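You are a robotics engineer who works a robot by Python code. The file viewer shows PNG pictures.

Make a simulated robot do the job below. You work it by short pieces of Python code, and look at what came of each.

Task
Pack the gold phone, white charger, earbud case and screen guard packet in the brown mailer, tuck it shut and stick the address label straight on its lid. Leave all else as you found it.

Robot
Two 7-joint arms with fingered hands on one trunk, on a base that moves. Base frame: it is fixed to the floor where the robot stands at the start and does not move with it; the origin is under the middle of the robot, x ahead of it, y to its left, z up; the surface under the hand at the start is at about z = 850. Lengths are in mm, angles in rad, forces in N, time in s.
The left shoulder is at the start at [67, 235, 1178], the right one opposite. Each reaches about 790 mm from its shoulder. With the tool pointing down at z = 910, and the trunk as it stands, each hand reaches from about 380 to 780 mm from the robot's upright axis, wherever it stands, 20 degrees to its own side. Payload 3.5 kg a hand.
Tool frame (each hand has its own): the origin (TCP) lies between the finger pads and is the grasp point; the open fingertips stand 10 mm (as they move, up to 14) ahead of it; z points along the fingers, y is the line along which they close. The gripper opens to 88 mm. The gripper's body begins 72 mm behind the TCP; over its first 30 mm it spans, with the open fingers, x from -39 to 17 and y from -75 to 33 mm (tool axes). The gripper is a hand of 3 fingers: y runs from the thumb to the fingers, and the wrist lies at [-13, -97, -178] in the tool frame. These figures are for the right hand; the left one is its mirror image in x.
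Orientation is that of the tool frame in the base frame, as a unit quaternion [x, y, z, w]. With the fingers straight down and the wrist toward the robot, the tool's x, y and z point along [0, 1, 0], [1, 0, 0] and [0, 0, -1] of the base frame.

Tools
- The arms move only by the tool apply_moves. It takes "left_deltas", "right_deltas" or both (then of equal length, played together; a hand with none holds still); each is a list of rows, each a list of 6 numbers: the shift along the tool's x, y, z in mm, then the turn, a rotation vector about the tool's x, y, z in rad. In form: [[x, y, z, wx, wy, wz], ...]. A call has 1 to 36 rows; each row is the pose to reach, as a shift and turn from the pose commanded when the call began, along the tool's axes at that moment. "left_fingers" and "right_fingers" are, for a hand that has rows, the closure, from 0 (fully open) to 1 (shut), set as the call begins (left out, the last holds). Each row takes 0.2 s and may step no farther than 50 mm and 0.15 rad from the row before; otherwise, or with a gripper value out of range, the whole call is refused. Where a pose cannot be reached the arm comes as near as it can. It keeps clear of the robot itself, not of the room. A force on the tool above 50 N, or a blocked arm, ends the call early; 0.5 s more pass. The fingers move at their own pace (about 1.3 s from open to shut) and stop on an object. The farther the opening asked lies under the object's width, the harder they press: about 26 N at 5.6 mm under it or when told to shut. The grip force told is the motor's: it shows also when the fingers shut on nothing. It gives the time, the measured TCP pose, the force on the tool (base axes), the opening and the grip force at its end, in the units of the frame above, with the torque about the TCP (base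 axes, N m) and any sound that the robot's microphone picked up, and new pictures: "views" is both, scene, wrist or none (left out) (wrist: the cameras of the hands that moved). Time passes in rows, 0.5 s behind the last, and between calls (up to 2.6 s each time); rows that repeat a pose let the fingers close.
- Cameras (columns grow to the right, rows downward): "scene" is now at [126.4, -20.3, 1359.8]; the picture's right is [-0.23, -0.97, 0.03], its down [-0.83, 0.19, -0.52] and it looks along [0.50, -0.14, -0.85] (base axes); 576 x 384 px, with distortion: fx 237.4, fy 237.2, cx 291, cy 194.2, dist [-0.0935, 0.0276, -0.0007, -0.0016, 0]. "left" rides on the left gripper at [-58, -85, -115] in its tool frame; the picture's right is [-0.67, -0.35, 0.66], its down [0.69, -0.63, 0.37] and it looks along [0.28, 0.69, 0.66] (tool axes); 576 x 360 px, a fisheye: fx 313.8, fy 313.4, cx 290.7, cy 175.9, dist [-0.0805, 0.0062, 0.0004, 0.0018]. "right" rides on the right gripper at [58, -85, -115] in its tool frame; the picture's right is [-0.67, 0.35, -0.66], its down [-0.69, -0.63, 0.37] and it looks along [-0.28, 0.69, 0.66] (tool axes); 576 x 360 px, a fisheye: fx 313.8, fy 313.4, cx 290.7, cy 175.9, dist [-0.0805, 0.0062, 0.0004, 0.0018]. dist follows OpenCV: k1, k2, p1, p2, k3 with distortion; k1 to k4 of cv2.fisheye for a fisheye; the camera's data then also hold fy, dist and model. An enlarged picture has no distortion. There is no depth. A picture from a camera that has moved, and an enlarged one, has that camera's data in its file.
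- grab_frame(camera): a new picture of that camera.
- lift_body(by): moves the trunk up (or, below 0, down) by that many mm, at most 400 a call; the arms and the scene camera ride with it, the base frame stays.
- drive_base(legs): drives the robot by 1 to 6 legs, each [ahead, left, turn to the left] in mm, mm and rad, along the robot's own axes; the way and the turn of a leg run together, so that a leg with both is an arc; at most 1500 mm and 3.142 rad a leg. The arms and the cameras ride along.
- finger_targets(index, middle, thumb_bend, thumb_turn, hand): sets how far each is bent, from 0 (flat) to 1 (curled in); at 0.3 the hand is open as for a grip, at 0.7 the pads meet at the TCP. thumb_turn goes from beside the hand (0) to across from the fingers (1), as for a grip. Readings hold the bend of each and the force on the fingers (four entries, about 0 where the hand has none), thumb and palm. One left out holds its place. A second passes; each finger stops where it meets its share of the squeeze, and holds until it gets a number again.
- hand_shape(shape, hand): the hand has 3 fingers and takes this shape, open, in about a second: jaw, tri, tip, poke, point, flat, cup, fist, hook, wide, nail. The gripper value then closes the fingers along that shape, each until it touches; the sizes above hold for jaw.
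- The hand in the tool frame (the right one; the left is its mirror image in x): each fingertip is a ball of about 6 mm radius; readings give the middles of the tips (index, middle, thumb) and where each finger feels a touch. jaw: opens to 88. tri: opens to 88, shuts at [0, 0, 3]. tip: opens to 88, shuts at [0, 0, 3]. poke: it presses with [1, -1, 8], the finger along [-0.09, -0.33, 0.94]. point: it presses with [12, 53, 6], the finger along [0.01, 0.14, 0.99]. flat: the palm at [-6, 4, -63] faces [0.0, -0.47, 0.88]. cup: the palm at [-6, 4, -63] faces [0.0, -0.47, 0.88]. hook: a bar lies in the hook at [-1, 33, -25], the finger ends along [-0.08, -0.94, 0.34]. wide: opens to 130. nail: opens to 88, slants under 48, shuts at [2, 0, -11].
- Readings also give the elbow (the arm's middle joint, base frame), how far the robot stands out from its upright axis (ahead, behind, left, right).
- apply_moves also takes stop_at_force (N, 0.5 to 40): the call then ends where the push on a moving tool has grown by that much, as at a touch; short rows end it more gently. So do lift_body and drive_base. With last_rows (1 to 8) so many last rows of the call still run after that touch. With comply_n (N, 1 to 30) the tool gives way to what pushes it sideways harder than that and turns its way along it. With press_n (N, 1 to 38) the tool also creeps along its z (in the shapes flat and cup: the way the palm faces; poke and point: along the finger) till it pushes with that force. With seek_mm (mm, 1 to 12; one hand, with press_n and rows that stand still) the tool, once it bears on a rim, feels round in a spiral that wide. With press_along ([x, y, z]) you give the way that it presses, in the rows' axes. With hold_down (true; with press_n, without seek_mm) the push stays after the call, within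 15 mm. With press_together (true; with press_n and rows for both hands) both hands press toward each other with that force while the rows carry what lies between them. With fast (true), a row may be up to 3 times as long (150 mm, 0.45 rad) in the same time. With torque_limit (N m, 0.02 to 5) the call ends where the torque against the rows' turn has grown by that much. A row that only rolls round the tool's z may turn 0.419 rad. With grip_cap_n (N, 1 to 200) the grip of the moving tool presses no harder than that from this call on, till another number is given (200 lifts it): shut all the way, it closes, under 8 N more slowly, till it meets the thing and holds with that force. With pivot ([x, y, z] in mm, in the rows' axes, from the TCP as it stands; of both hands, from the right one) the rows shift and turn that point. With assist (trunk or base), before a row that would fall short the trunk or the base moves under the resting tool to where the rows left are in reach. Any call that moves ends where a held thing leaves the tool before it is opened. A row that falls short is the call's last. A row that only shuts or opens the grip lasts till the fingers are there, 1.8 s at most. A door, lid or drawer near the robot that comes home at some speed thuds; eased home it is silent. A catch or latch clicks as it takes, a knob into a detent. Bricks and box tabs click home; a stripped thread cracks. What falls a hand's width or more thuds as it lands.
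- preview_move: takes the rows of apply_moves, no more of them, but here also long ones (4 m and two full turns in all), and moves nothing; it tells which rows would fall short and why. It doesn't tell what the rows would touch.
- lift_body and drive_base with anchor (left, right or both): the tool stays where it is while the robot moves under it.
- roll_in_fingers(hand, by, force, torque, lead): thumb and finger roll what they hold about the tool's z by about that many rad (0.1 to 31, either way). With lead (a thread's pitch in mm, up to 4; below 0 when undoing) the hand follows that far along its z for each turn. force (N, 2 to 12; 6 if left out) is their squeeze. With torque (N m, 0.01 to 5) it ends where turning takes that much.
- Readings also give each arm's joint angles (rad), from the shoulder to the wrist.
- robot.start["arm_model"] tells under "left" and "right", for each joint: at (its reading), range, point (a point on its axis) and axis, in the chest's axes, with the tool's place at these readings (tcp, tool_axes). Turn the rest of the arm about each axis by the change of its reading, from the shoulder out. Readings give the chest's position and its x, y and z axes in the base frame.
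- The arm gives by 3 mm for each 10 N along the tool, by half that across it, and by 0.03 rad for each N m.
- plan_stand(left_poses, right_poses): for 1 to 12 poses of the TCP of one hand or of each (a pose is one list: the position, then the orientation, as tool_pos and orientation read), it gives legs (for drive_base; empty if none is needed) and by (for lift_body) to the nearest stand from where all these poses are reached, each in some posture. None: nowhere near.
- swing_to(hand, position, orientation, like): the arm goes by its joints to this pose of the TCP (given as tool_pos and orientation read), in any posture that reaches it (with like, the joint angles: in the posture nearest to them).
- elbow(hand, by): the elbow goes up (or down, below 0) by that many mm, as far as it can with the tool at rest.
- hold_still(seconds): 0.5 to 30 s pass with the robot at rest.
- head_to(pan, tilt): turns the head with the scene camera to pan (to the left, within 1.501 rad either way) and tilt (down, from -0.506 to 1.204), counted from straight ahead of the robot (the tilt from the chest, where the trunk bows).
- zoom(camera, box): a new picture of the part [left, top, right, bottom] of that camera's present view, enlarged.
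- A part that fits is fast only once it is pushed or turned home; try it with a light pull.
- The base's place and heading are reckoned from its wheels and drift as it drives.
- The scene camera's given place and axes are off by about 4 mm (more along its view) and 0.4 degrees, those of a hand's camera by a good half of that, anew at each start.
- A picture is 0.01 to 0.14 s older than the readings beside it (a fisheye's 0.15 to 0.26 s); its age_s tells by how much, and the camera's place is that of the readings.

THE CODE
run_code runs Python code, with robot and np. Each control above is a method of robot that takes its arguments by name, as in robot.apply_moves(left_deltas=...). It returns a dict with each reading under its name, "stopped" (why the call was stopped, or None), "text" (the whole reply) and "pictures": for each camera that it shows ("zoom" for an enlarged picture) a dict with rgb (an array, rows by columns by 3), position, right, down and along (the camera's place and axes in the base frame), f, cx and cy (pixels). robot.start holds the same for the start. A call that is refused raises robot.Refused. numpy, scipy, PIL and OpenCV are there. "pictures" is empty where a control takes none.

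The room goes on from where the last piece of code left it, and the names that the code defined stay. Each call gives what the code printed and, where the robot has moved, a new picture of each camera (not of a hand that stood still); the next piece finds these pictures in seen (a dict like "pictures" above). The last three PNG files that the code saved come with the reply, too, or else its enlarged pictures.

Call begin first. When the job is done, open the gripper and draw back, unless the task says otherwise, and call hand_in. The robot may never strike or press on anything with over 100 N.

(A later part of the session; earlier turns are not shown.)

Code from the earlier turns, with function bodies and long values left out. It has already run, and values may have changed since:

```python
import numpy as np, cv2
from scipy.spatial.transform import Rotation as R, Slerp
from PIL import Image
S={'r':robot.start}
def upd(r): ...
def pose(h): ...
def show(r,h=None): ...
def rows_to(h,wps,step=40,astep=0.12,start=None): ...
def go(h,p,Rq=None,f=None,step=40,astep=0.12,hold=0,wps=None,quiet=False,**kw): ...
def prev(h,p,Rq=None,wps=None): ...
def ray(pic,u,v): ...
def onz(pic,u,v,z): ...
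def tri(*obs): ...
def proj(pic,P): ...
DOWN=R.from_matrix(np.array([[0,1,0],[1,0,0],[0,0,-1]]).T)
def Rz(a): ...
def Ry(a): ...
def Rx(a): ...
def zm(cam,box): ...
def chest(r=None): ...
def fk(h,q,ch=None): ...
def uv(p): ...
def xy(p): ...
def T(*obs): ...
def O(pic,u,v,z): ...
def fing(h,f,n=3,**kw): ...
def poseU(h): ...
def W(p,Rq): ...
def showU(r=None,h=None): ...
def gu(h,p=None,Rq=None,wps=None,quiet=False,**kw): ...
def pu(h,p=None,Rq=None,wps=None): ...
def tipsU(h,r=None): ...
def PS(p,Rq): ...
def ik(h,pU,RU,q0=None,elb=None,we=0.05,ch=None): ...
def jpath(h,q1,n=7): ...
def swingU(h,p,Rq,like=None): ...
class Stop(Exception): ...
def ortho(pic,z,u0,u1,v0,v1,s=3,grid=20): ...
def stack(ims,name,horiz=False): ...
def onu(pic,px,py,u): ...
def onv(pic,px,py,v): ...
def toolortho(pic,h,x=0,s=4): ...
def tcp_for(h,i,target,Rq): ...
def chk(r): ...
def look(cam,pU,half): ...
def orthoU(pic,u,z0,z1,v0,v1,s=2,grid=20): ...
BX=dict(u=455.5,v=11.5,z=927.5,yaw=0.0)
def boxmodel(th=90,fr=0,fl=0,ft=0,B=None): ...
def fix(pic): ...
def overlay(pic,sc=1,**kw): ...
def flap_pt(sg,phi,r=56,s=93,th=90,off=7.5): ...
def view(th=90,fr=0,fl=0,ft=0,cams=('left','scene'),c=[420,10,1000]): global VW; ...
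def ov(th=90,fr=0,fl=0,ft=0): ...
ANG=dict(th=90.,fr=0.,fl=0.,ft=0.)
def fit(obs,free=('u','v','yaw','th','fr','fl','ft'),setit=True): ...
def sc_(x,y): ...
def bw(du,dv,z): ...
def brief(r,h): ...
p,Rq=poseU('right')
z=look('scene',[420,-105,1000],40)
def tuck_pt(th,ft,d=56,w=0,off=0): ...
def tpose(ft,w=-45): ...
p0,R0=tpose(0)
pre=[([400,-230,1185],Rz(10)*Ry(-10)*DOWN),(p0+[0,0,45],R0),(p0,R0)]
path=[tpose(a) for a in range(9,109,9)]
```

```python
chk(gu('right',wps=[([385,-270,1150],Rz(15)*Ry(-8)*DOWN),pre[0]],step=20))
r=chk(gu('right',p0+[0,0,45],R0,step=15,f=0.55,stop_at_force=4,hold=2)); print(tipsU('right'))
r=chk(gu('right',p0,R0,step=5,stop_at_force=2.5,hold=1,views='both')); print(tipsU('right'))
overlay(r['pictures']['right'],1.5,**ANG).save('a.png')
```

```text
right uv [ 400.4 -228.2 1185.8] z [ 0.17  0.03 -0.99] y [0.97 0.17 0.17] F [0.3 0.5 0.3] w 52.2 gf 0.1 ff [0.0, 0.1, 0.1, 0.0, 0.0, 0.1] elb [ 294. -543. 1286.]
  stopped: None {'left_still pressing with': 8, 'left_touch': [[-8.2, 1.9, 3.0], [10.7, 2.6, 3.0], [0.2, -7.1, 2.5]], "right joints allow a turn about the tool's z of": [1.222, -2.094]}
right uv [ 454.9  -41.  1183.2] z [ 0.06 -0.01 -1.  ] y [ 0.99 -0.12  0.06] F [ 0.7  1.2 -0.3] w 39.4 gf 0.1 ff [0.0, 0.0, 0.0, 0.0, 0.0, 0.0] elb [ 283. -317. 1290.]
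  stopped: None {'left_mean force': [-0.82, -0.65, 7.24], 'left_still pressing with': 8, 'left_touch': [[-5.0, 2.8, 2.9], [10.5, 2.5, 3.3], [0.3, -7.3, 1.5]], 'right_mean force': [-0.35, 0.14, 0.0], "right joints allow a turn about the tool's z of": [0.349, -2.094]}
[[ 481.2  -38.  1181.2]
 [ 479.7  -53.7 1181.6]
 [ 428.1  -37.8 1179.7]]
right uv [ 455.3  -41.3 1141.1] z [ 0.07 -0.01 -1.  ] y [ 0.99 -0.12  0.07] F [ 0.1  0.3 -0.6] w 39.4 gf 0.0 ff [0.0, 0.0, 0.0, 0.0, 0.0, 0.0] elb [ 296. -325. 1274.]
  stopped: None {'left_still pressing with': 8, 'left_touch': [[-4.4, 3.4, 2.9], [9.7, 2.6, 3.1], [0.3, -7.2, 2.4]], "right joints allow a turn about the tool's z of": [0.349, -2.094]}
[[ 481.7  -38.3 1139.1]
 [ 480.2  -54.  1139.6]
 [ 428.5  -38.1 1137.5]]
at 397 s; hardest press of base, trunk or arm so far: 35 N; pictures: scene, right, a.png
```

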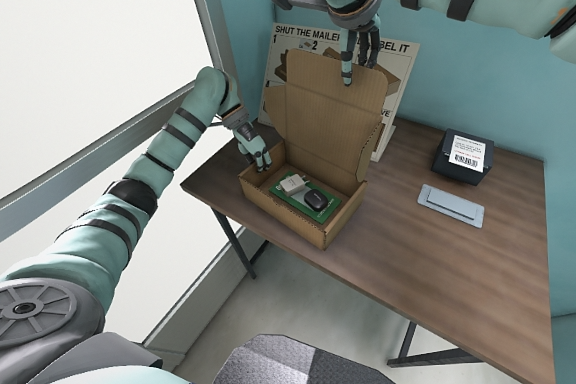

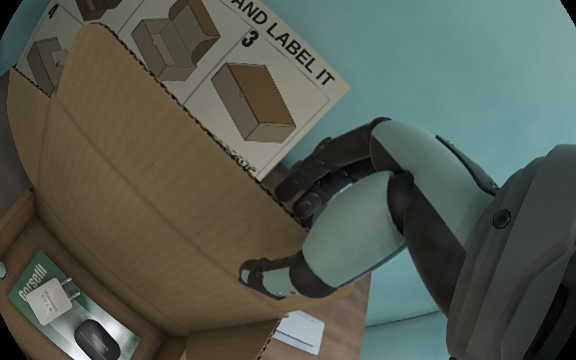

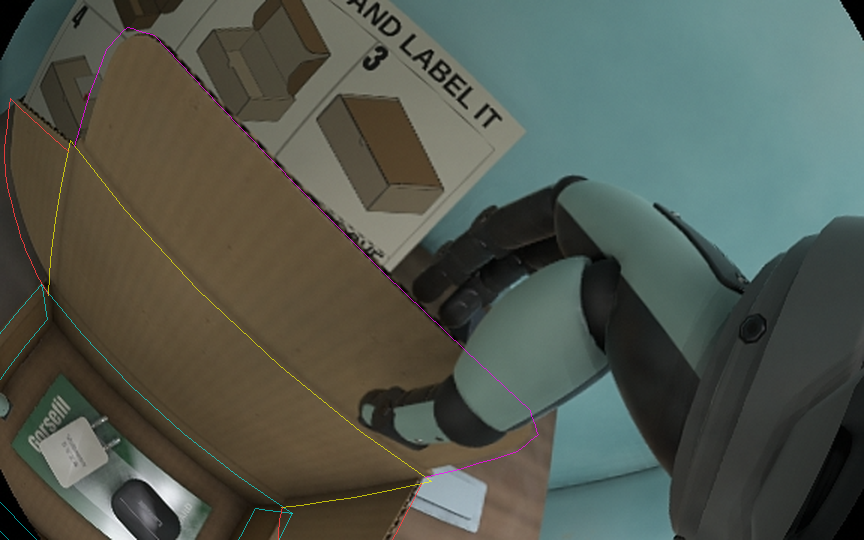

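```python
r=fing('right',1.0,5,grip_cap_n=18); brief(r,'right'); print(r['right_grip_width'])
for a in (6,12,20,30):
    r=chk(gu('right',*tpose(a),step=4,astep=0.05,stop_at_force=15,hold=2,quiet=True)); print(a,end=' ');brief(r,'right')
ANG.update(th=96.3+16*30/108,ft=30)
view(**ANG,cams=('left','scene'),c=[440,0,1040])
```

```text
[ 456.  -40. 1139.] F [0.1 0.5 0.1] ff [9.4, 7.2, 0.0, 0.0, 16.5, 0.0] [[2.7, -0.1, 2.1], [-10.6, 0.6, 1.9], [-0.8, -2.8, 2.2]] 
0.0
6 [ 454.  -42. 1140.] F [-0.2  2.1  0.1] ff [10.7, 8.2, 0.0, 0.1, 17.2, 0.0] [[2.7, 0.7, 2.1], [-5.1, 0.8, 2.7], [-0.4, -3.7, 3.1]] 
12 [ 448.  -42. 1140.] F [-0.5 -0.8  2.5] ff [10.7, 7.6, 0.0, 0.1, 18.8, 0.1] [[7.4, 1.2, 1.5], [-9.4, 0.7, 1.9], [0.0, -2.2, 3.1]] 
20 [ 448.  -41. 1139.] F [-0.7 -3.2  5.2] ff [12.1, 8.2, 0.0, 0.0, 20.2, 0.0] [[7.4, 1.3, 1.8], [-10.1, 1.3, 2.9], [0.7, -1.2, 3.1]] 
30 [ 442.  -39. 1137.] F [-0.7 -0.6 12.4] ff [12.9, 8.9, 0.1, 0.1, 20.0, 0.0] [[4.9, 1.6, 1.7], [-10.5, 2.1, 2.1], [-0.8, -1.8, 3.3]]
at 405 s; hardest press of base, trunk or arm so far: 35 N; pictures: scene, right, a.png
```

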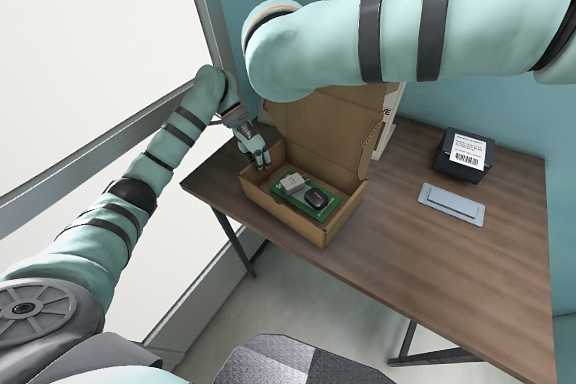

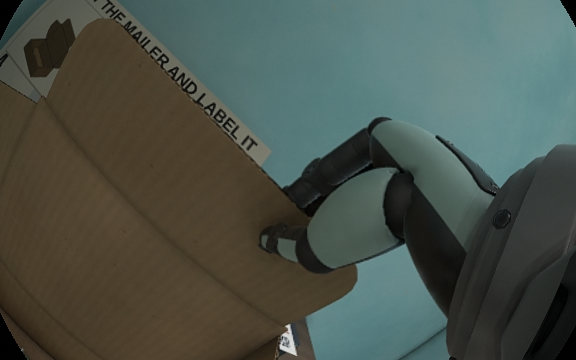

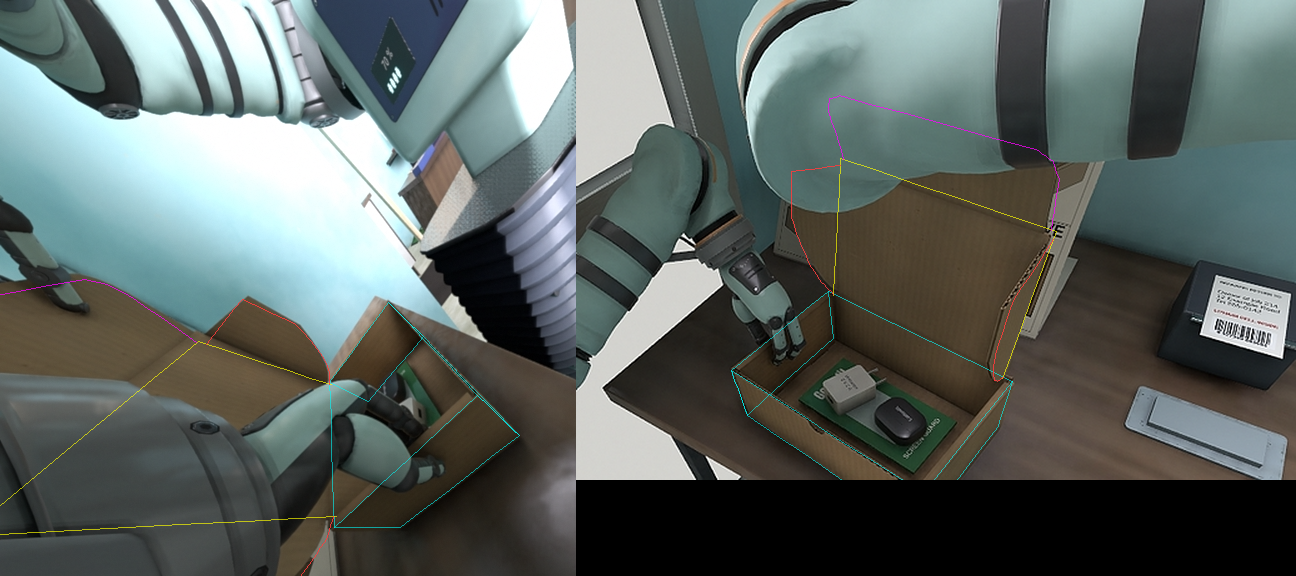

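```python
for a in (37,45,55):
    r=chk(gu('right',*tpose(a),step=3,astep=0.05,stop_at_force=10,hold=2,quiet=True)); print(a,end=' ');brief(r,'right')
    if np.linalg.norm(r['right_mean force'])>19: break
ANG.update(th=96.3+16*a/108,ft=a)
view(**ANG,cams=('left','right'),c=[440,0,1060])
```

```text
37 [ 441.  -39. 1135.] F [-0.5 -0.6 17.5] ff [14.0, 8.9, 0.1, 0.0, 18.7, 0.1] [[5.0, 2.2, 2.0], [-9.9, 2.9, 2.3], [-0.2, 0.5, 2.0]] 
45 [ 436.  -40. 1126.] F [-0.6 -3.2 12.8] ff [12.8, 9.9, 0.1, 0.0, 16.1, 0.0] [[5.9, 3.3, 3.4], [-6.5, 4.0, 4.1], [0.0, 1.6, 0.8]] 
55 [ 436.  -39. 1121.] F [-0.6 -5.6 10.3] ff [13.3, 9.1, 0.1, 0.1, 16.7, 0.1] [[5.8, 3.8, 2.6], [-8.1, 3.3, 4.0], [0.4, 0.7, 0.5]]
at 408 s; hardest press of base, trunk or arm so far: 35 N; pictures: scene, right, a.png
```

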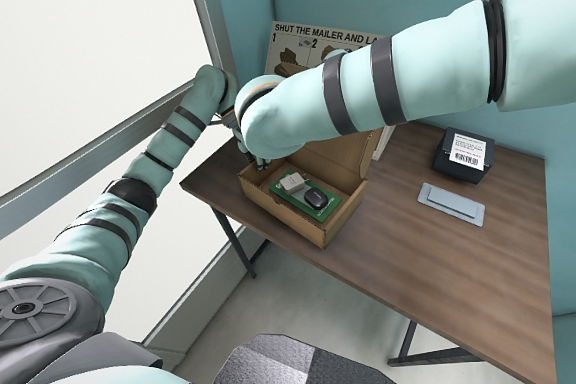

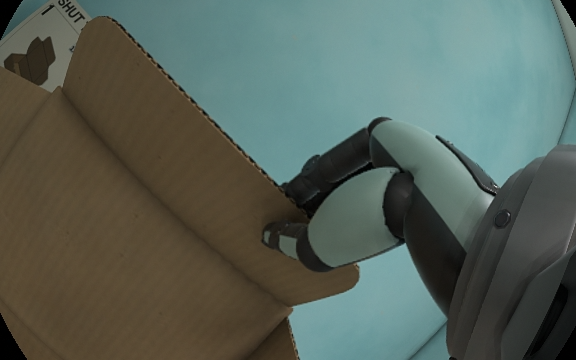

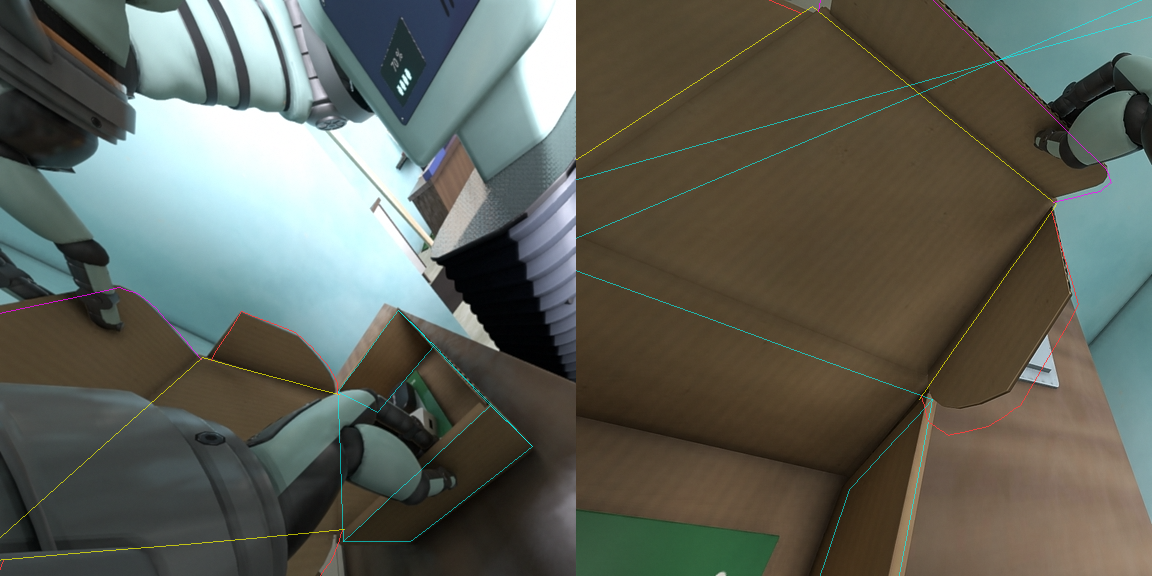

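```python
for a in (66,78,90,100,108):
    r=chk(gu('right',*tpose(a,w=-46),step=3,astep=0.05,stop_at_force=12,hold=2,quiet=True)); print(a,end=' ');brief(r,'right')
    if np.linalg.norm(r['right_mean force'])>19: break
ANG.update(th=96.3+16*a/108,ft=a)
view(**ANG,cams=('left','right'),c=[470,0,1040]); showU()
```

```text
66 [ 431.  -37. 1112.] F [-0.5  2.6  8.6] ff [13.1, 9.5, 0.1, 0.0, 16.4, 0.0] [[6.3, 3.4, 4.5], [-7.4, 3.4, 4.9], [0.6, -0.5, 1.5]] 
78 [ 431.  -36. 1103.] F [-0.3  4.7  8.1] ff [12.9, 9.8, 0.0, 0.1, 16.4, 0.0] [[5.8, 2.7, 3.7], [-5.9, 2.8, 5.2], [-0.4, -0.1, 1.2]] 
90 [ 432.  -39. 1093.] F [0.4 9.4 6.2] ff [12.9, 9.1, 0.1, 0.0, 16.2, 0.0] [[1.6, 3.4, 4.0], [-10.1, 3.9, 4.9], [-0.7, -0.1, 0.6]] 
100 [ 434.  -41. 1085.] F [-0.2  6.6  6. ] ff [13.1, 9.3, 0.0, 0.1, 16.5, 0.0] [[6.5, 3.3, 3.7], [-10.9, 2.6, 5.0], [-0.4, -1.2, 0.3]] 
108 [ 433.  -40. 1078.] F [-0.1  3.7  6.2] ff [14.0, 10.6, 0.0, 0.1, 17.7, 0.1] [[5.8, 3.5, 4.7], [-10.0, 2.9, 6.3], [-1.9, -1.3, 0.5]] 
left uv [352.9 137.8 910. ] z [-0. -0. -1.] y [-0.09 -1.    0.  ] F [ 3.8 -2.7  7.2] w 4.7 gf 19.9 ff [12.9, 9.3, 0.1, 0.0, 19.3, 0.1] elb [ 100.  230. 1001.]
right uv [ 433.4  -40.  1077.6] z [ 0.95 -0.12 -0.28] y [ 0.28 -0.04  0.96] F [0.4 5.5 6.1] w 0.0 gf 18.0 ff [14.0, 10.6, 0.0, 0.1, 17.7, 0.1] elb [ 291. -313. 1020.]
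  stopped: None {'left_mean force': [4.18, -2.26, 7.43], 'left_still pressing with': 8, 'left_touch': [[-4.1, 3.2, 2.9], [8.6, 3.5, 2.9], [0.9, -5.8, 1.9]], 'right_mean force': [-0.83, 3.61, 6.18], 'right_touch': [[5.8, 3.5, 4.7], [-10.0, 2.9, 6.3], [-1.9, -1.3, 0.5]], "right joints allow a turn about the tool's z of": [0.698, -3.316]}
at 416 s; hardest press of base, trunk or arm so far: 35 N; pictures: scene, right, a.png
```

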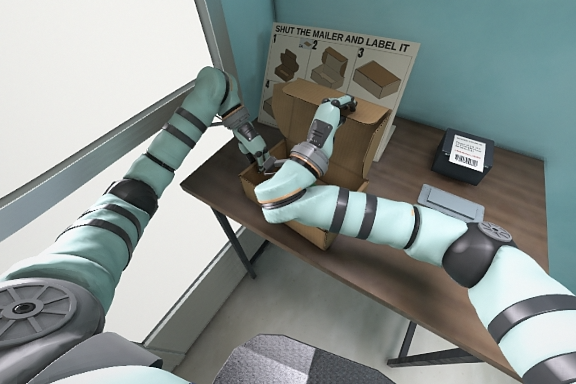

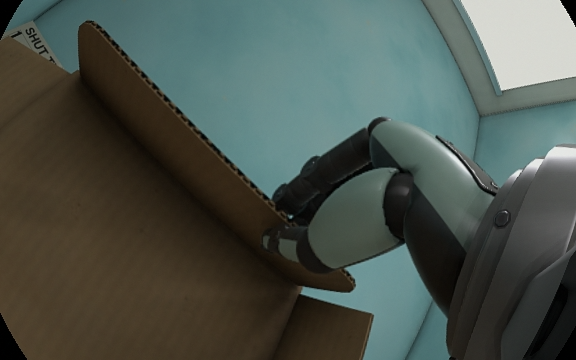

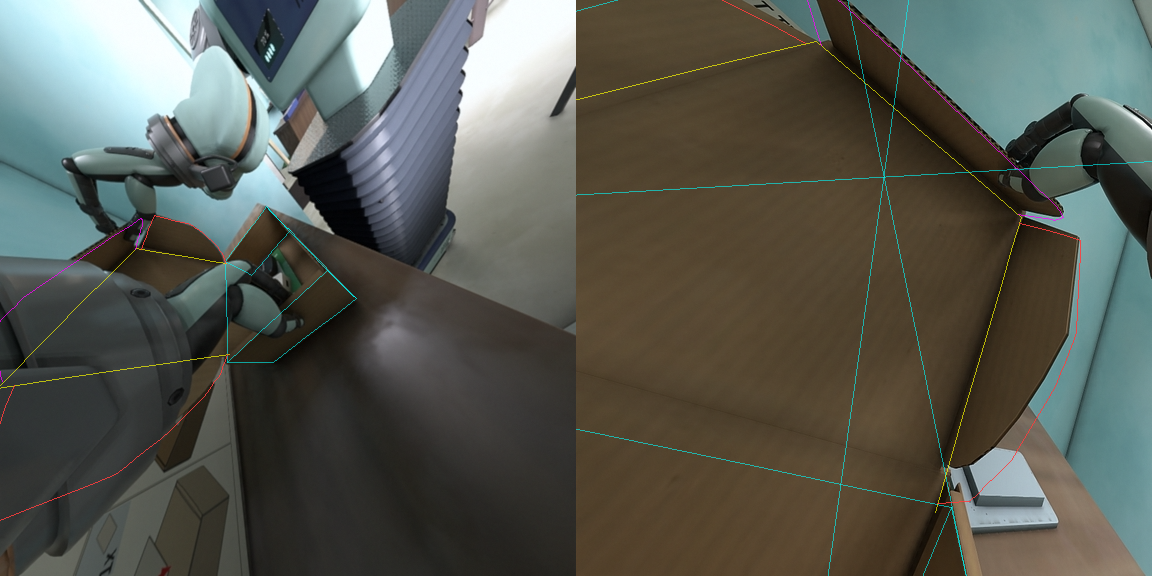

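```python
def tpose2(th,ft,lag,w=-46):
    Rq=Rz(BX['yaw'])*Ry(th-ft-90+lag)*DOWN
    return tuck_pt(th,ft,55,w)-Rq.apply([0,0,2]),Rq
r=chk(gu('right',*tpose2(108,90,2),step=3,astep=0.05,stop_at_force=12,hold=2,quiet=True));brief(r,'right')
r=fing('right',0.4,5); brief(r,'right')
p,Rq=poseU('right')
r=chk(gu('right',p+Rq.apply([0,0,-45]),Rq,step=8,stop_at_force=4))
r=chk(gu('right',wps=[([380,-180,1120],Rz(15)*Ry(-45)*DOWN),([390,-310,1090],Rz(35)*Rx(15)*DOWN)],step=20))
view(108,87,0,85,cams=('right','scene'),c=[440,0,1020])
```

```text
[ 426.  -38. 1092.] F [0.  4.1 2.9] ff [12.3, 8.0, 0.0, 0.1, 17.6, 0.0] [[6.3, 2.2, 3.8], [-9.8, 2.6, 5.4], [-1.2, -0.8, 0.7]] 
[ 428.  -39. 1092.] F [-0.1  0.6  0.8] ff [0.0, 0.0, 0.1, 0.0, 0.0, 0.0] None 
right uv [ 385.8  -33.9 1107.8] z [ 0.93 -0.12 -0.35] y [ 0.35 -0.04  0.94] F [-0.9  0.1 -0.4] w 50.9 gf 0.1 ff [0.0, 0.0, 0.1, 0.1, 0.0, 0.0] elb [ 271. -288. 1016.]
  stopped: None {'left_still pressing with': 8, 'left_touch': [[-4.1, 2.6, 3.0], [8.3, 3.0, 3.1], [0.0, -6.6, 2.1]], "right joints allow a turn about the tool's z of": [0.349, -3.316]}
right uv [ 392.5 -312.1 1088. ] z [-0.15  0.21 -0.97] y [ 0.82  0.58 -0.  ] F [ 0.4 -0.2  0.1] w 50.9 gf 0.1 ff [0.0, 0.0, 0.0, 0.1, 0.1, 0.0] elb [ 295. -570. 1020.]
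  stopped: None {'left_still pressing with': 8, 'left_touch': [[-3.7, 2.3, 2.1], [8.7, 3.1, 2.4], [-0.6, -6.4, 2.4]], "right joints allow a turn about the tool's z of": [1.92, -1.396]}
at 428 s; hardest press of base, trunk or arm so far: 35 N; pictures: scene, right, a.png
```

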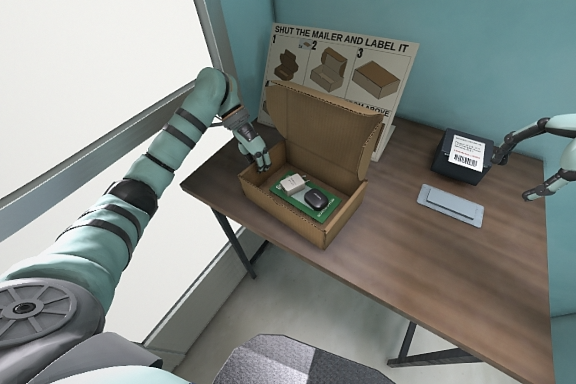

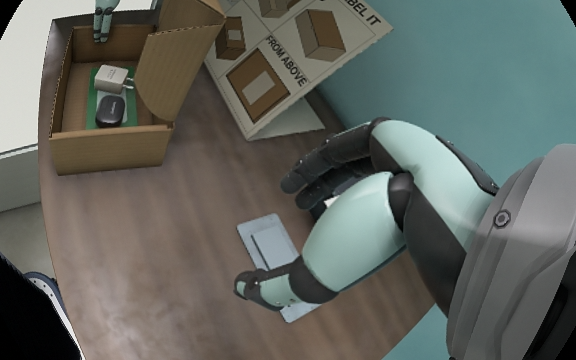

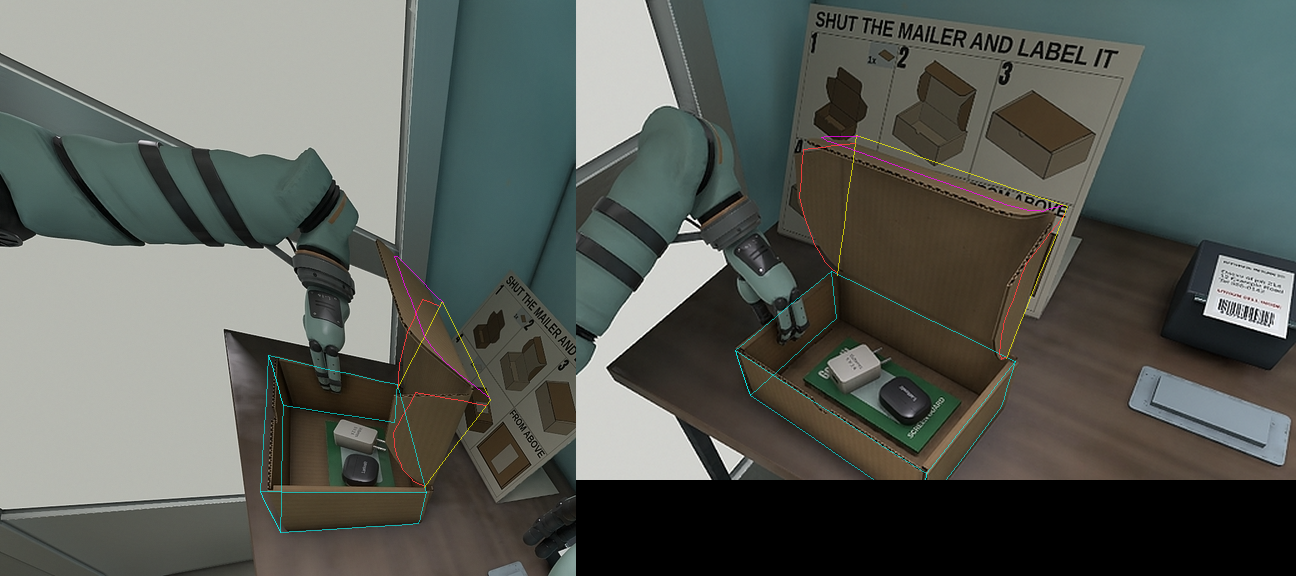

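```python
VW['scene']=zm('scene',[215,65,415,265]); VW['right']=look('right',[400,0,980],110)
Image.fromarray(VW['scene']['rgb']).resize((1152,768),Image.LANCZOS).save('a.png'); Image.fromarray(VW['right']['rgb']).resize((1152,1152),Image.LANCZOS).save('b.png')
```

```text
at 428 s; hardest press of base, trunk or arm so far: 35 N; pictures: a.png, b.png
```

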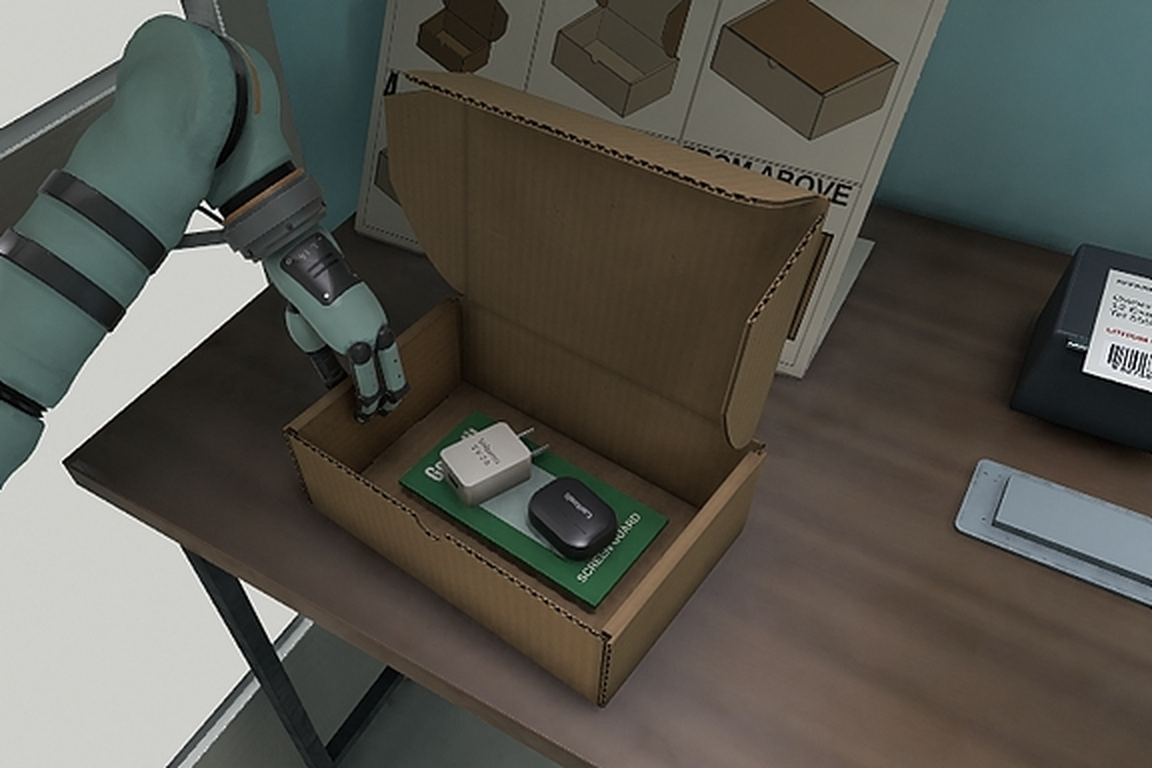

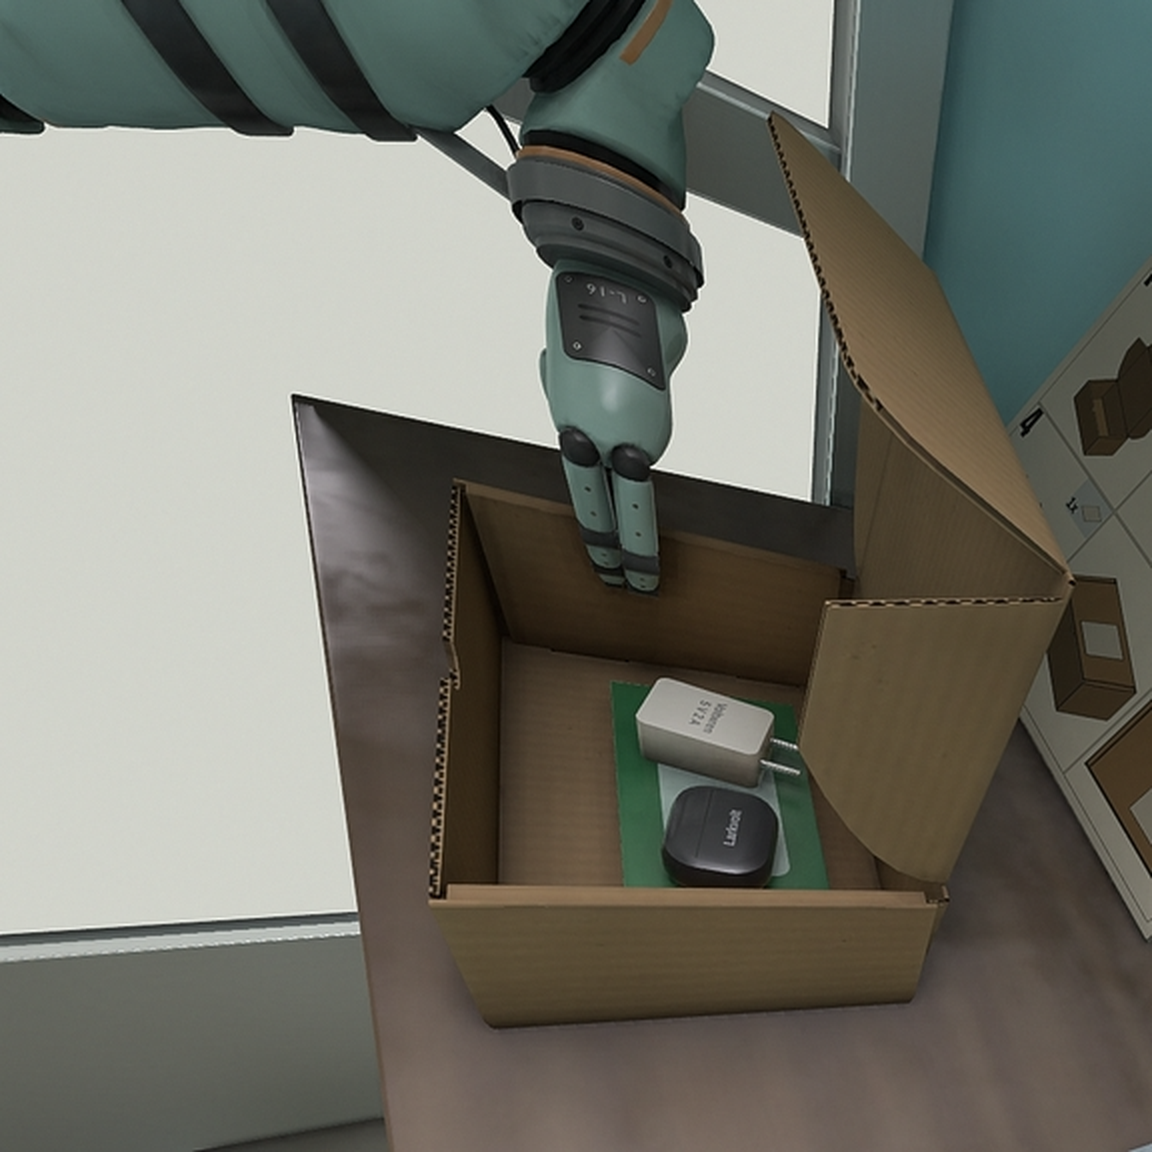

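```python
h2=lambda d:{k:((x-0.5)/2,(y-0.5)/2) for k,(x,y) in d.items()}
ANG.update(th=101,fr=88,fl=0,ft=80)
fit([(VW['right'],h2(dict(Rtip=(826,602),Rlow=(801,757),FRt=(429,903),FLt=(454,479),BRt=(948,902),FRb=(492,1028),BRb=(912,1003),lidR=(1070,578),lidL=(930,268),tuckL3=(769,122),tuckR3=(846,355)))),
     (VW['scene'],h2(dict(FLt=(283,431),FRt=(608,640),FRb=(602,708),BRt=(767,450),Ltip=(385,97),Rtip=(750,321),Rlow=(725,410),lidR=(826,199),lidL=(468,73))))])
ov(**ANG)
```

```text
{'u': 444.0, 'v': 7.1, 'z': 927.5, 'yaw': -7.0, 'th': 97.8, 'fr': 85.1, 'fl': -2.0, 'ft': 73.1} rms 3.0
at 428 s; hardest press of base, trunk or arm so far: 35 N; pictures: a.png
```

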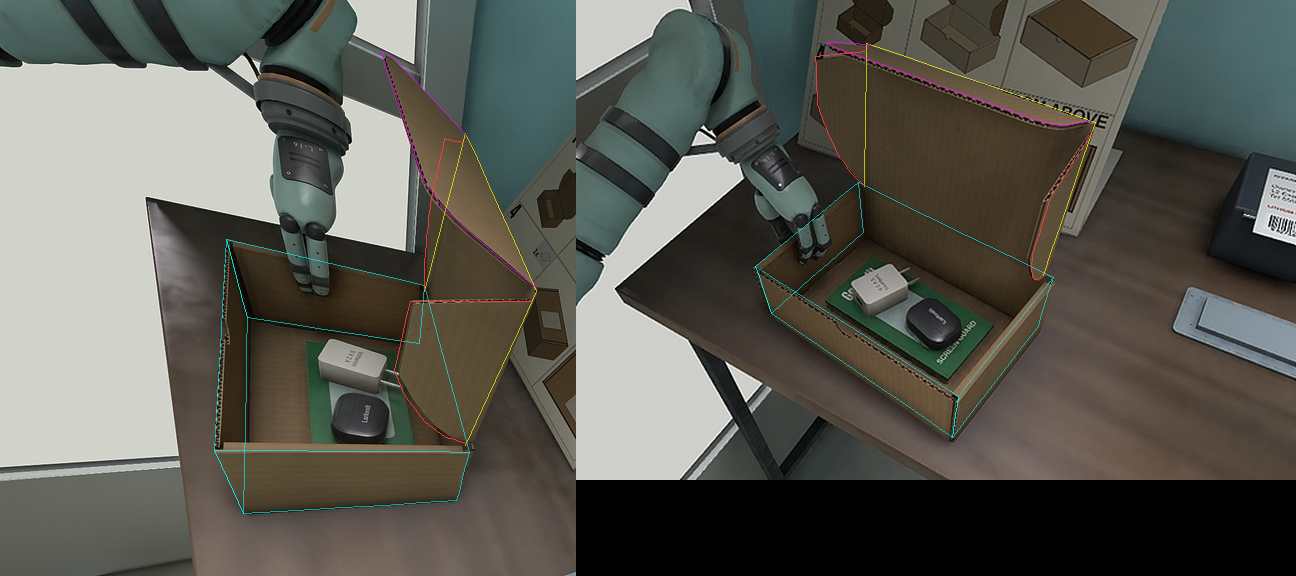

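```python
RS=Rz(-7)*Rx(70)*DOWN
th=ANG['th']
def pp(a,sg=-1,r=58,s=92): return flap_pt(sg,a,r=r,s=s,th=th,off=10.5)
w=[(pp(86)+[0,-90,20],RS),(pp(86)+[0,-15,0],RS)]
pu('right',wps=w+[(pp(a),RS) for a in (90,105,125)])
chk(gu('right',*w[0],step=20,f=1.0,grip_cap_n=6))
chk(gu('right',*w[1],step=10,stop_at_force=3))
for a in (95,105,115,124):
    r=chk(gu('right',pp(a),RS,step=4,stop_at_force=8,hold=2,quiet=True)); print(a,end=' ');brief(r,'right')
view(**{**ANG,'fr':124},cams=('right','scene'),c=[420,-60,1000])
```

```text
every row is in reach
right fingertips at the last pose, as now bent (base frame): [[431.0, 10.0, 1030.0], [432.0, 6.0, 1017.0], [367.0, 3.0, 1024.0]]
right uv [ 387.9 -250.1 1068.8] z [-0.08  0.71 -0.7 ] y [0.97 0.21 0.1 ] F [-1.1  0.9  0.1] w 10.0 gf 0.1 ff [0.0, 0.0, 0.0, 0.0, 0.0, 0.1] elb [ 240. -489.  909.]
  stopped: stopped in row 7 (right hand): the arm was blocked (forearm on something outside); the commanded pose is now the measured one {'left_touch': [[-2.8, 2.4, 2.2], [12.6, 2.2, 3.6], [1.5, -8.2, 2.6]], "right joints allow a turn about the tool's z of": [0.873, -2.269], 'the right forearm leant on something, up to 39 N': '', 'stopped in row 7 (right hand)': 'the arm was blocked (forearm on something outside); the commanded pose is now the measured one'}
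left uv [351.3 136.3 908.9] z [-0.  0. -1.] y [-0.09 -1.   -0.  ] F [-1.4 -3.7  5.6] w 3.6 gf 19.8 ff [11.6, 10.7, 0.0, 0.0, 19.2, 0.1] elb [100. 232. 997.]
right uv [ 387.9 -250.1 1068.8] z [-0.08  0.71 -0.7 ] y [0.97 0.21 0.1 ] F [-1.1  0.9  0.1] w 10.0 gf 0.1 ff [0.0, 0.0, 0.0, 0.0, 0.0, 0.1] elb [ 240. -489.  909.]
  stopped: stopped in row 7 (right hand): the arm was blocked (forearm on something outside); the commanded pose is now the measured one {'left_touch': [[-2.8, 2.4, 2.2], [12.6, 2.2, 3.6], [1.5, -8.2, 2.6]], "right joints allow a turn about the tool's z of": [0.873, -2.269], 'the right forearm leant on something, up to 39 N': '', 'stopped in row 7 (right hand)': 'the arm was blocked (forearm on something outside); the commanded pose is now the measured one'}
Traceback (most recent call last):
  File "code83", line 7, in <module>
    chk(gu('right',*w[0],step=20,f=1.0,grip_cap_n=6))
    ~~~^^^^^^^^^^^^^^^^^^^^^^^^^^^^^^^^^^^^^^^^^^^^^^
  File "code61", line 4, in chk
    if r['stopped'] or bad: showU(r); raise Stop(str(r['stopped'])+str(bad))
                                      ^^^^^^^^^^^^^^^^^^^^^^^^^^^^^^^^^^^^^^
Stop: stopped in row 7 (right hand): the arm was blocked (forearm on something outside); the commanded pose is now the measured one['the right forearm leant on something, up to 39 N']
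at 430 s; hardest press of base, trunk or arm so far: 35 N; pictures: scene, right
```

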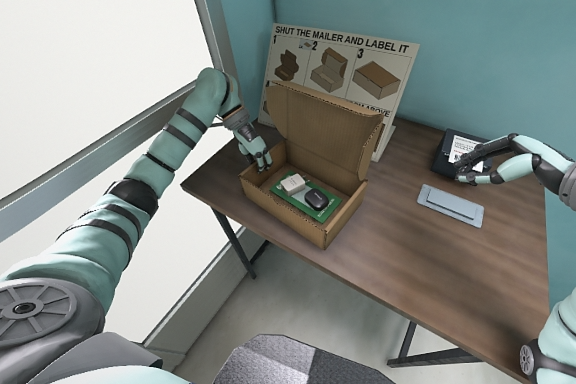

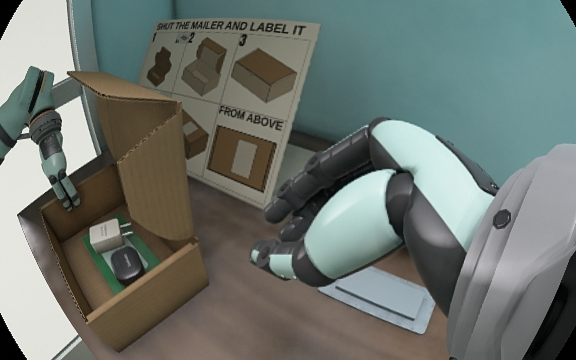

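```python
r=upd(robot.elbow(hand='right',by=170)); showU(r,'right')
def elb_guard(h):
    e=uv(S['r'][h+'_elbow'])
    if e[2]<985 and e[0]>110 and -640<e[1]:
        r=chk(upd(robot.elbow(hand=h,by=float(1060-e[2])))); print('  raised elbow',e.round(0),'->',uv(r[h+'_elbow']).round(0))
    e=uv(S['r'][h+'_elbow'])
    if h=='left' and e[1]>303: print('  !! left elbow near window',e.round(0))
def gs(h,p,Rq,dmax=55,amax=14,**kw):
    p0,R0=poseU(h); p=np.array(p,float)
    n=max(1,int(np.ceil(max(np.linalg.norm(p-p0)/dmax,np.degrees((R0.inv()*Rq).magnitude())/amax))))
    sl=Slerp([0,1],R.concatenate([R0,Rq])); kw.setdefault('step',20)
    for i in range(1,n+1):
        elb_guard(h)
        r=chk(gu(h,p0+(p-p0)*i/n,sl(i/n),quiet=True,**kw))
    showU(r,h); return r
RS=Rz(-7)*Rx(55)*DOWN
gs('right',pp(86)+[0,-70,20],RS,f=1.0,grip_cap_n=6)
gs('right',pp(86)+[0,-15,0],RS,step=10,stop_at_force=3)
```

```text
right uv [ 388.6 -250.1 1068.4] z [-0.08  0.71 -0.7 ] y [0.97 0.21 0.1 ] F [ 0.1 -0.4  0.1] w 0.0 gf 5.9 ff [0.1, 0.0, 0.0, 0.0, 0.0, 0.0] elb [ 243. -667. 1078.]
  stopped: None {'left_touch': [[-5.9, 1.7, 2.9], [9.3, 3.1, 3.0], [-1.3, -7.0, 2.5]], 'the right forearm leant on something, up to 7 N': ''}
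right uv [ 384.5 -186.8 1045.1] z [ 0.1   0.81 -0.58] y [ 0.99 -0.12  0.  ] F [ 0.1 -0.7  0. ] w 0.0 gf 5.7 ff [0.1, 0.0, 0.0, 0.0, 0.0, 0.0] elb [ 287. -588. 1024.]
  stopped: None {'left_touch': [[-6.5, 2.3, 3.0], [8.8, 3.0, 3.7], [-1.0, -6.7, 2.3]], "right joints allow a turn about the tool's z of": [0.349, -6.109]}
right uv [ 384.  -130.8 1026.2] z [ 0.1   0.81 -0.57] y [ 0.99 -0.12 -0.  ] F [-0.4 -0.4 -0.5] w 0.0 gf 6.2 ff [0.0, 0.0, 0.1, 0.0, 0.0, 0.0] elb [ 303. -528.  999.]
  stopped: None {'left_touch': [[-0.9, 2.5, 1.8], [10.6, 2.0, 3.2], [2.0, -7.1, 1.3]], "right joints allow a turn about the tool's z of": [0.349, -5.934]}
at 439 s; hardest press of base, trunk or arm so far: 35 N; pictures: scene, right
```

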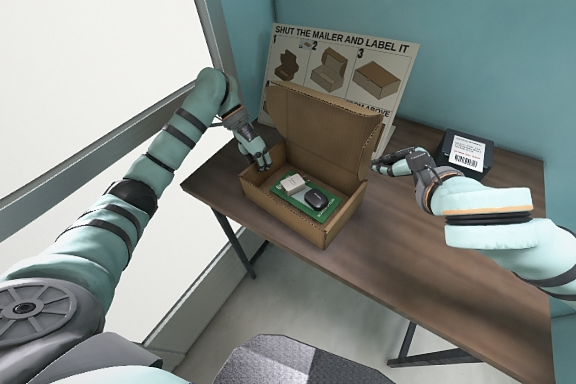

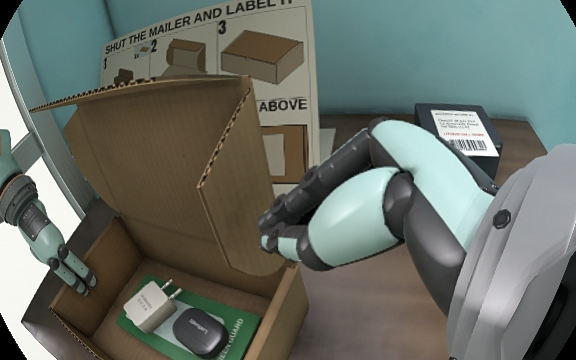

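```python
r=chk(upd(robot.elbow(hand='right',by=50)))
for a in (95,105,115,123):
    r=chk(gu('right',pp(a),RS,step=4,stop_at_force=8,hold=2,quiet=True)); print(a,end=' ');brief(r,'right')
view(**{**ANG,'fr':123},cams=('right','scene'),c=[420,-60,1000]); Image.open('a.png').save('b.png')
gs('right',pp(86)+[0,-45,10],RS,step=8)
view(**{**ANG,'fr':95},cams=('right','scene'),c=[420,-60,1000])
```

```text
95 [ 385. -104. 1027.] F [ 0.3 -0.2  0.3] ff [0.0, 0.1, 0.0, 0.0, 0.1, 0.0] None 
105 [ 385.  -93. 1024.] F [-0.1 -1.  -0.2] ff [0.0, 0.0, 0.1, 0.0, 0.0, 0.0] None 
115 [ 390.  -87. 1029.] F [-0.6 -1.1 -0.3] ff [0.1, 0.0, 0.0, 0.1, 0.1, 0.0] None 
123 [ 391.  -77. 1024.] F [-0.4 -1.2  0.1] ff [0.0, 0.0, 0.0, 0.0, 0.0, 0.0] None 
right uv [ 384.2 -157.5 1036.2] z [ 0.11  0.81 -0.57] y [ 0.99 -0.13  0.  ] F [-0.2  0.6  0.7] w 0.0 gf 6.1 ff [0.1, 0.1, 0.0, 0.0, 0.0, 0.0] elb [ 301. -563. 1022.]
  stopped: None {'left_touch': [[-1.4, 1.9, 1.8], [11.4, 2.7, 2.7], [1.5, -7.5, 1.4]], "right joints allow a turn about the tool's z of": [0.349, -5.934]}
at 448 s; hardest press of base, trunk or arm so far: 35 N; pictures: scene, right, b.png, a.png
```

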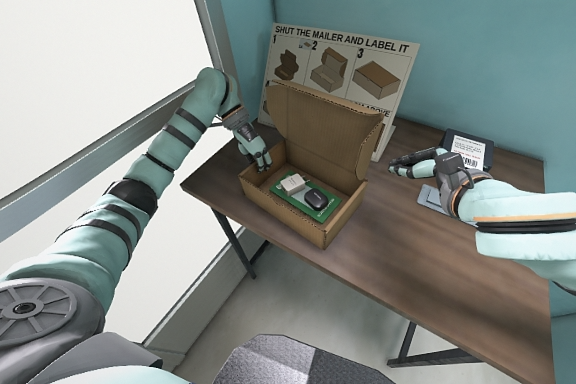

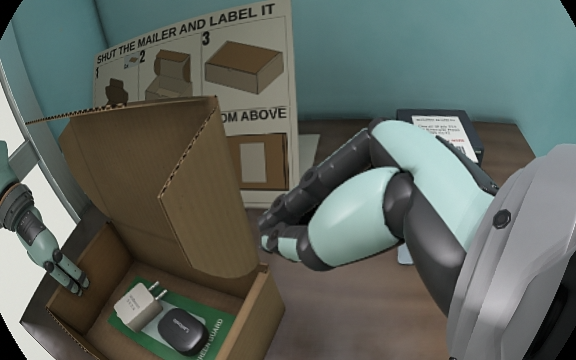

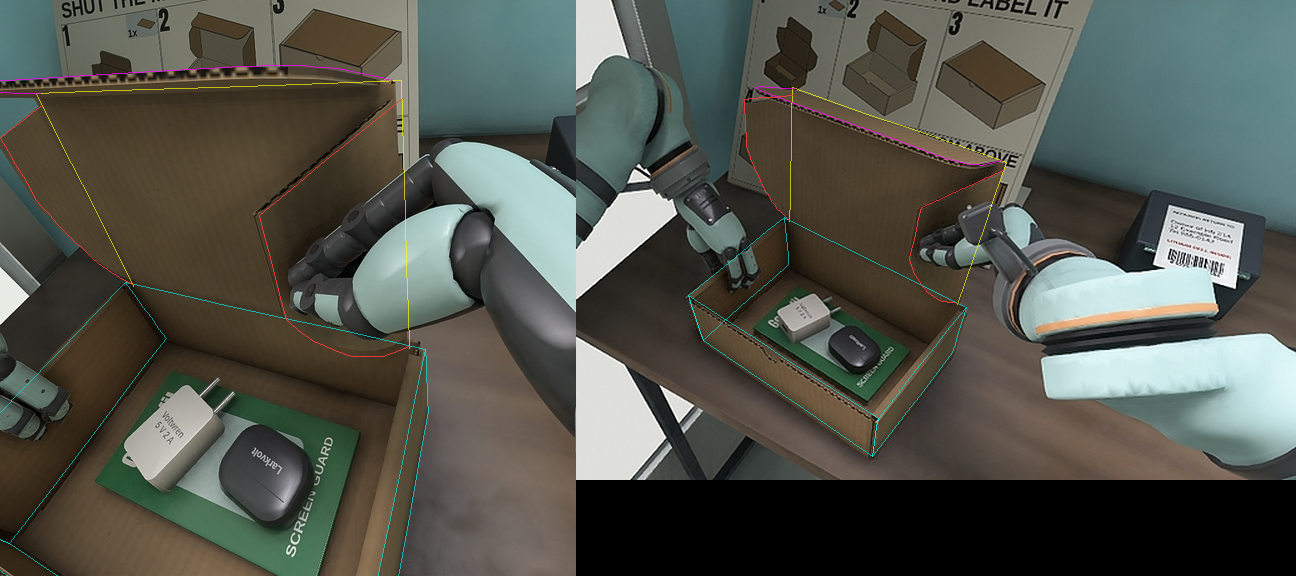

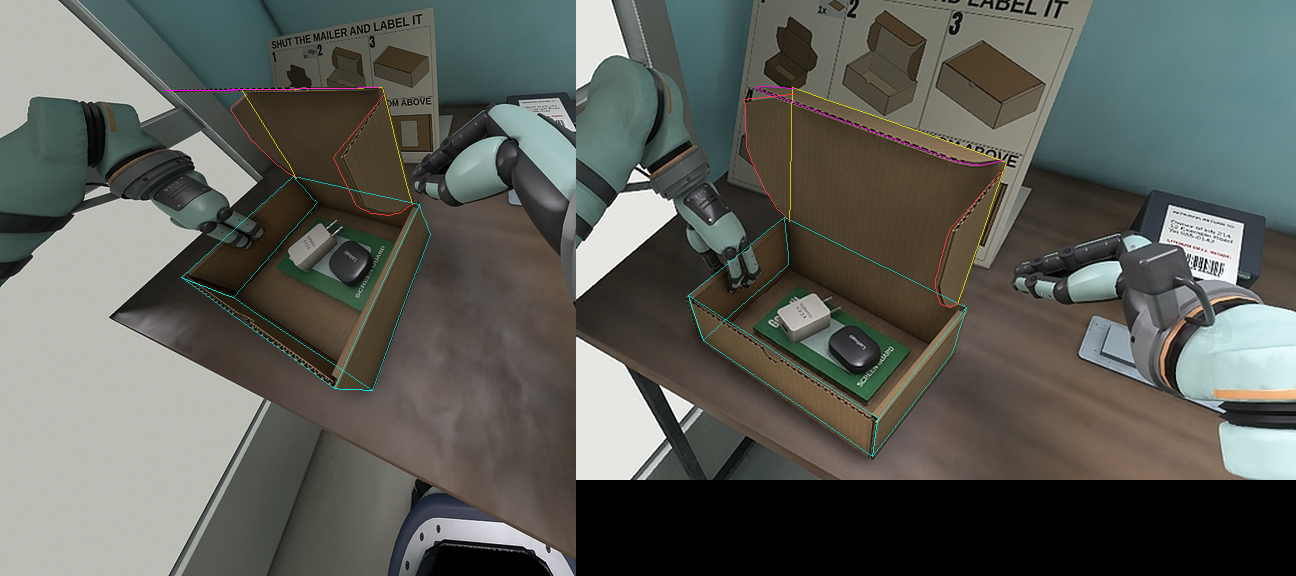

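```python
gs('right',pp(90)+[0,-5,0],RS,step=8)
for a in (110,123,130,136):
    r=chk(gu('right',pp(a,r=60),RS,step=4,stop_at_force=8,hold=3,quiet=True)); print(a,end=' ');brief(r,'right')
view(**{**ANG,'fr':136},cams=('right','scene'),c=[420,-60,1000]); Image.open('a.png').save('b.png')
gs('right',pp(110),RS,step=6)
gs('right',pp(86)+[0,-45,10],RS,step=8)
view(**{**ANG,'fr':95},cams=('right','scene'),c=[420,-60,1000])
```

```text
right uv [ 384.  -116.3 1029.1] z [ 0.1   0.81 -0.58] y [ 0.99 -0.12 -0.01] F [0.4 0.8 0.2] w 0.0 gf 6.0 ff [0.1, 0.0, 0.0, 0.0, 0.1, 0.0] elb [ 311. -518. 1013.]
  stopped: None {'left_touch': [[-1.6, 1.4, 2.8], [11.3, 3.5, 3.9], [2.6, -7.0, 2.3]], "right joints allow a turn about the tool's z of": [0.349, -5.934]}
110 [ 385.  -88. 1026.] F [-0.4 -0.7  0.1] ff [0.1, 0.0, 0.0, 0.0, 0.0, 0.0] None 
123 [ 390.  -77. 1026.] F [-0.3 -1.1  0.4] ff [0.0, 0.0, 0.1, 0.0, 0.1, 0.0] None 
130 [ 394.  -70. 1027.] F [-0.9 -1.2  0.1] ff [0.0, 0.0, 0.0, 0.1, 0.0, 0.0] None 
136 [ 399.  -65. 1026.] F [-1.1 -1.1 -0. ] ff [0.0, 0.1, 0.0, 0.0, 0.0, 0.1] None 
right uv [ 386.9  -88.9 1025. ] z [ 0.09  0.81 -0.58] y [ 0.99 -0.12 -0.  ] F [ 0.1 -0.1  0.3] w 0.0 gf 5.8 ff [0.0, 0.0, 0.0, 0.1, 0.0, 0.0] elb [ 317. -490. 1010.]
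  stopped: None {'left_touch': [[-2.4, 1.7, 1.3], [11.0, 2.9, 3.4], [1.9, -6.6, 2.6]], "right joints allow a turn about the tool's z of": [0.349, -5.934]}
right uv [ 384.7 -158.5 1034. ] z [ 0.1   0.81 -0.57] y [ 0.99 -0.12  0.  ] F [ 0.5  0.2 -0.3] w 0.0 gf 6.1 ff [0.0, 0.0, 0.0, 0.0, 0.0, 0.0] elb [ 299. -564. 1022.]
  stopped: None {'left_touch': [[-2.4, 2.6, 1.7], [10.1, 3.1, 2.2], [1.8, -7.7, 2.1]], "right joints allow a turn about the tool's z of": [0.349, -5.934]}
at 461 s; hardest press of base, trunk or arm so far: 35 N; pictures: scene, b.png, a.png
```

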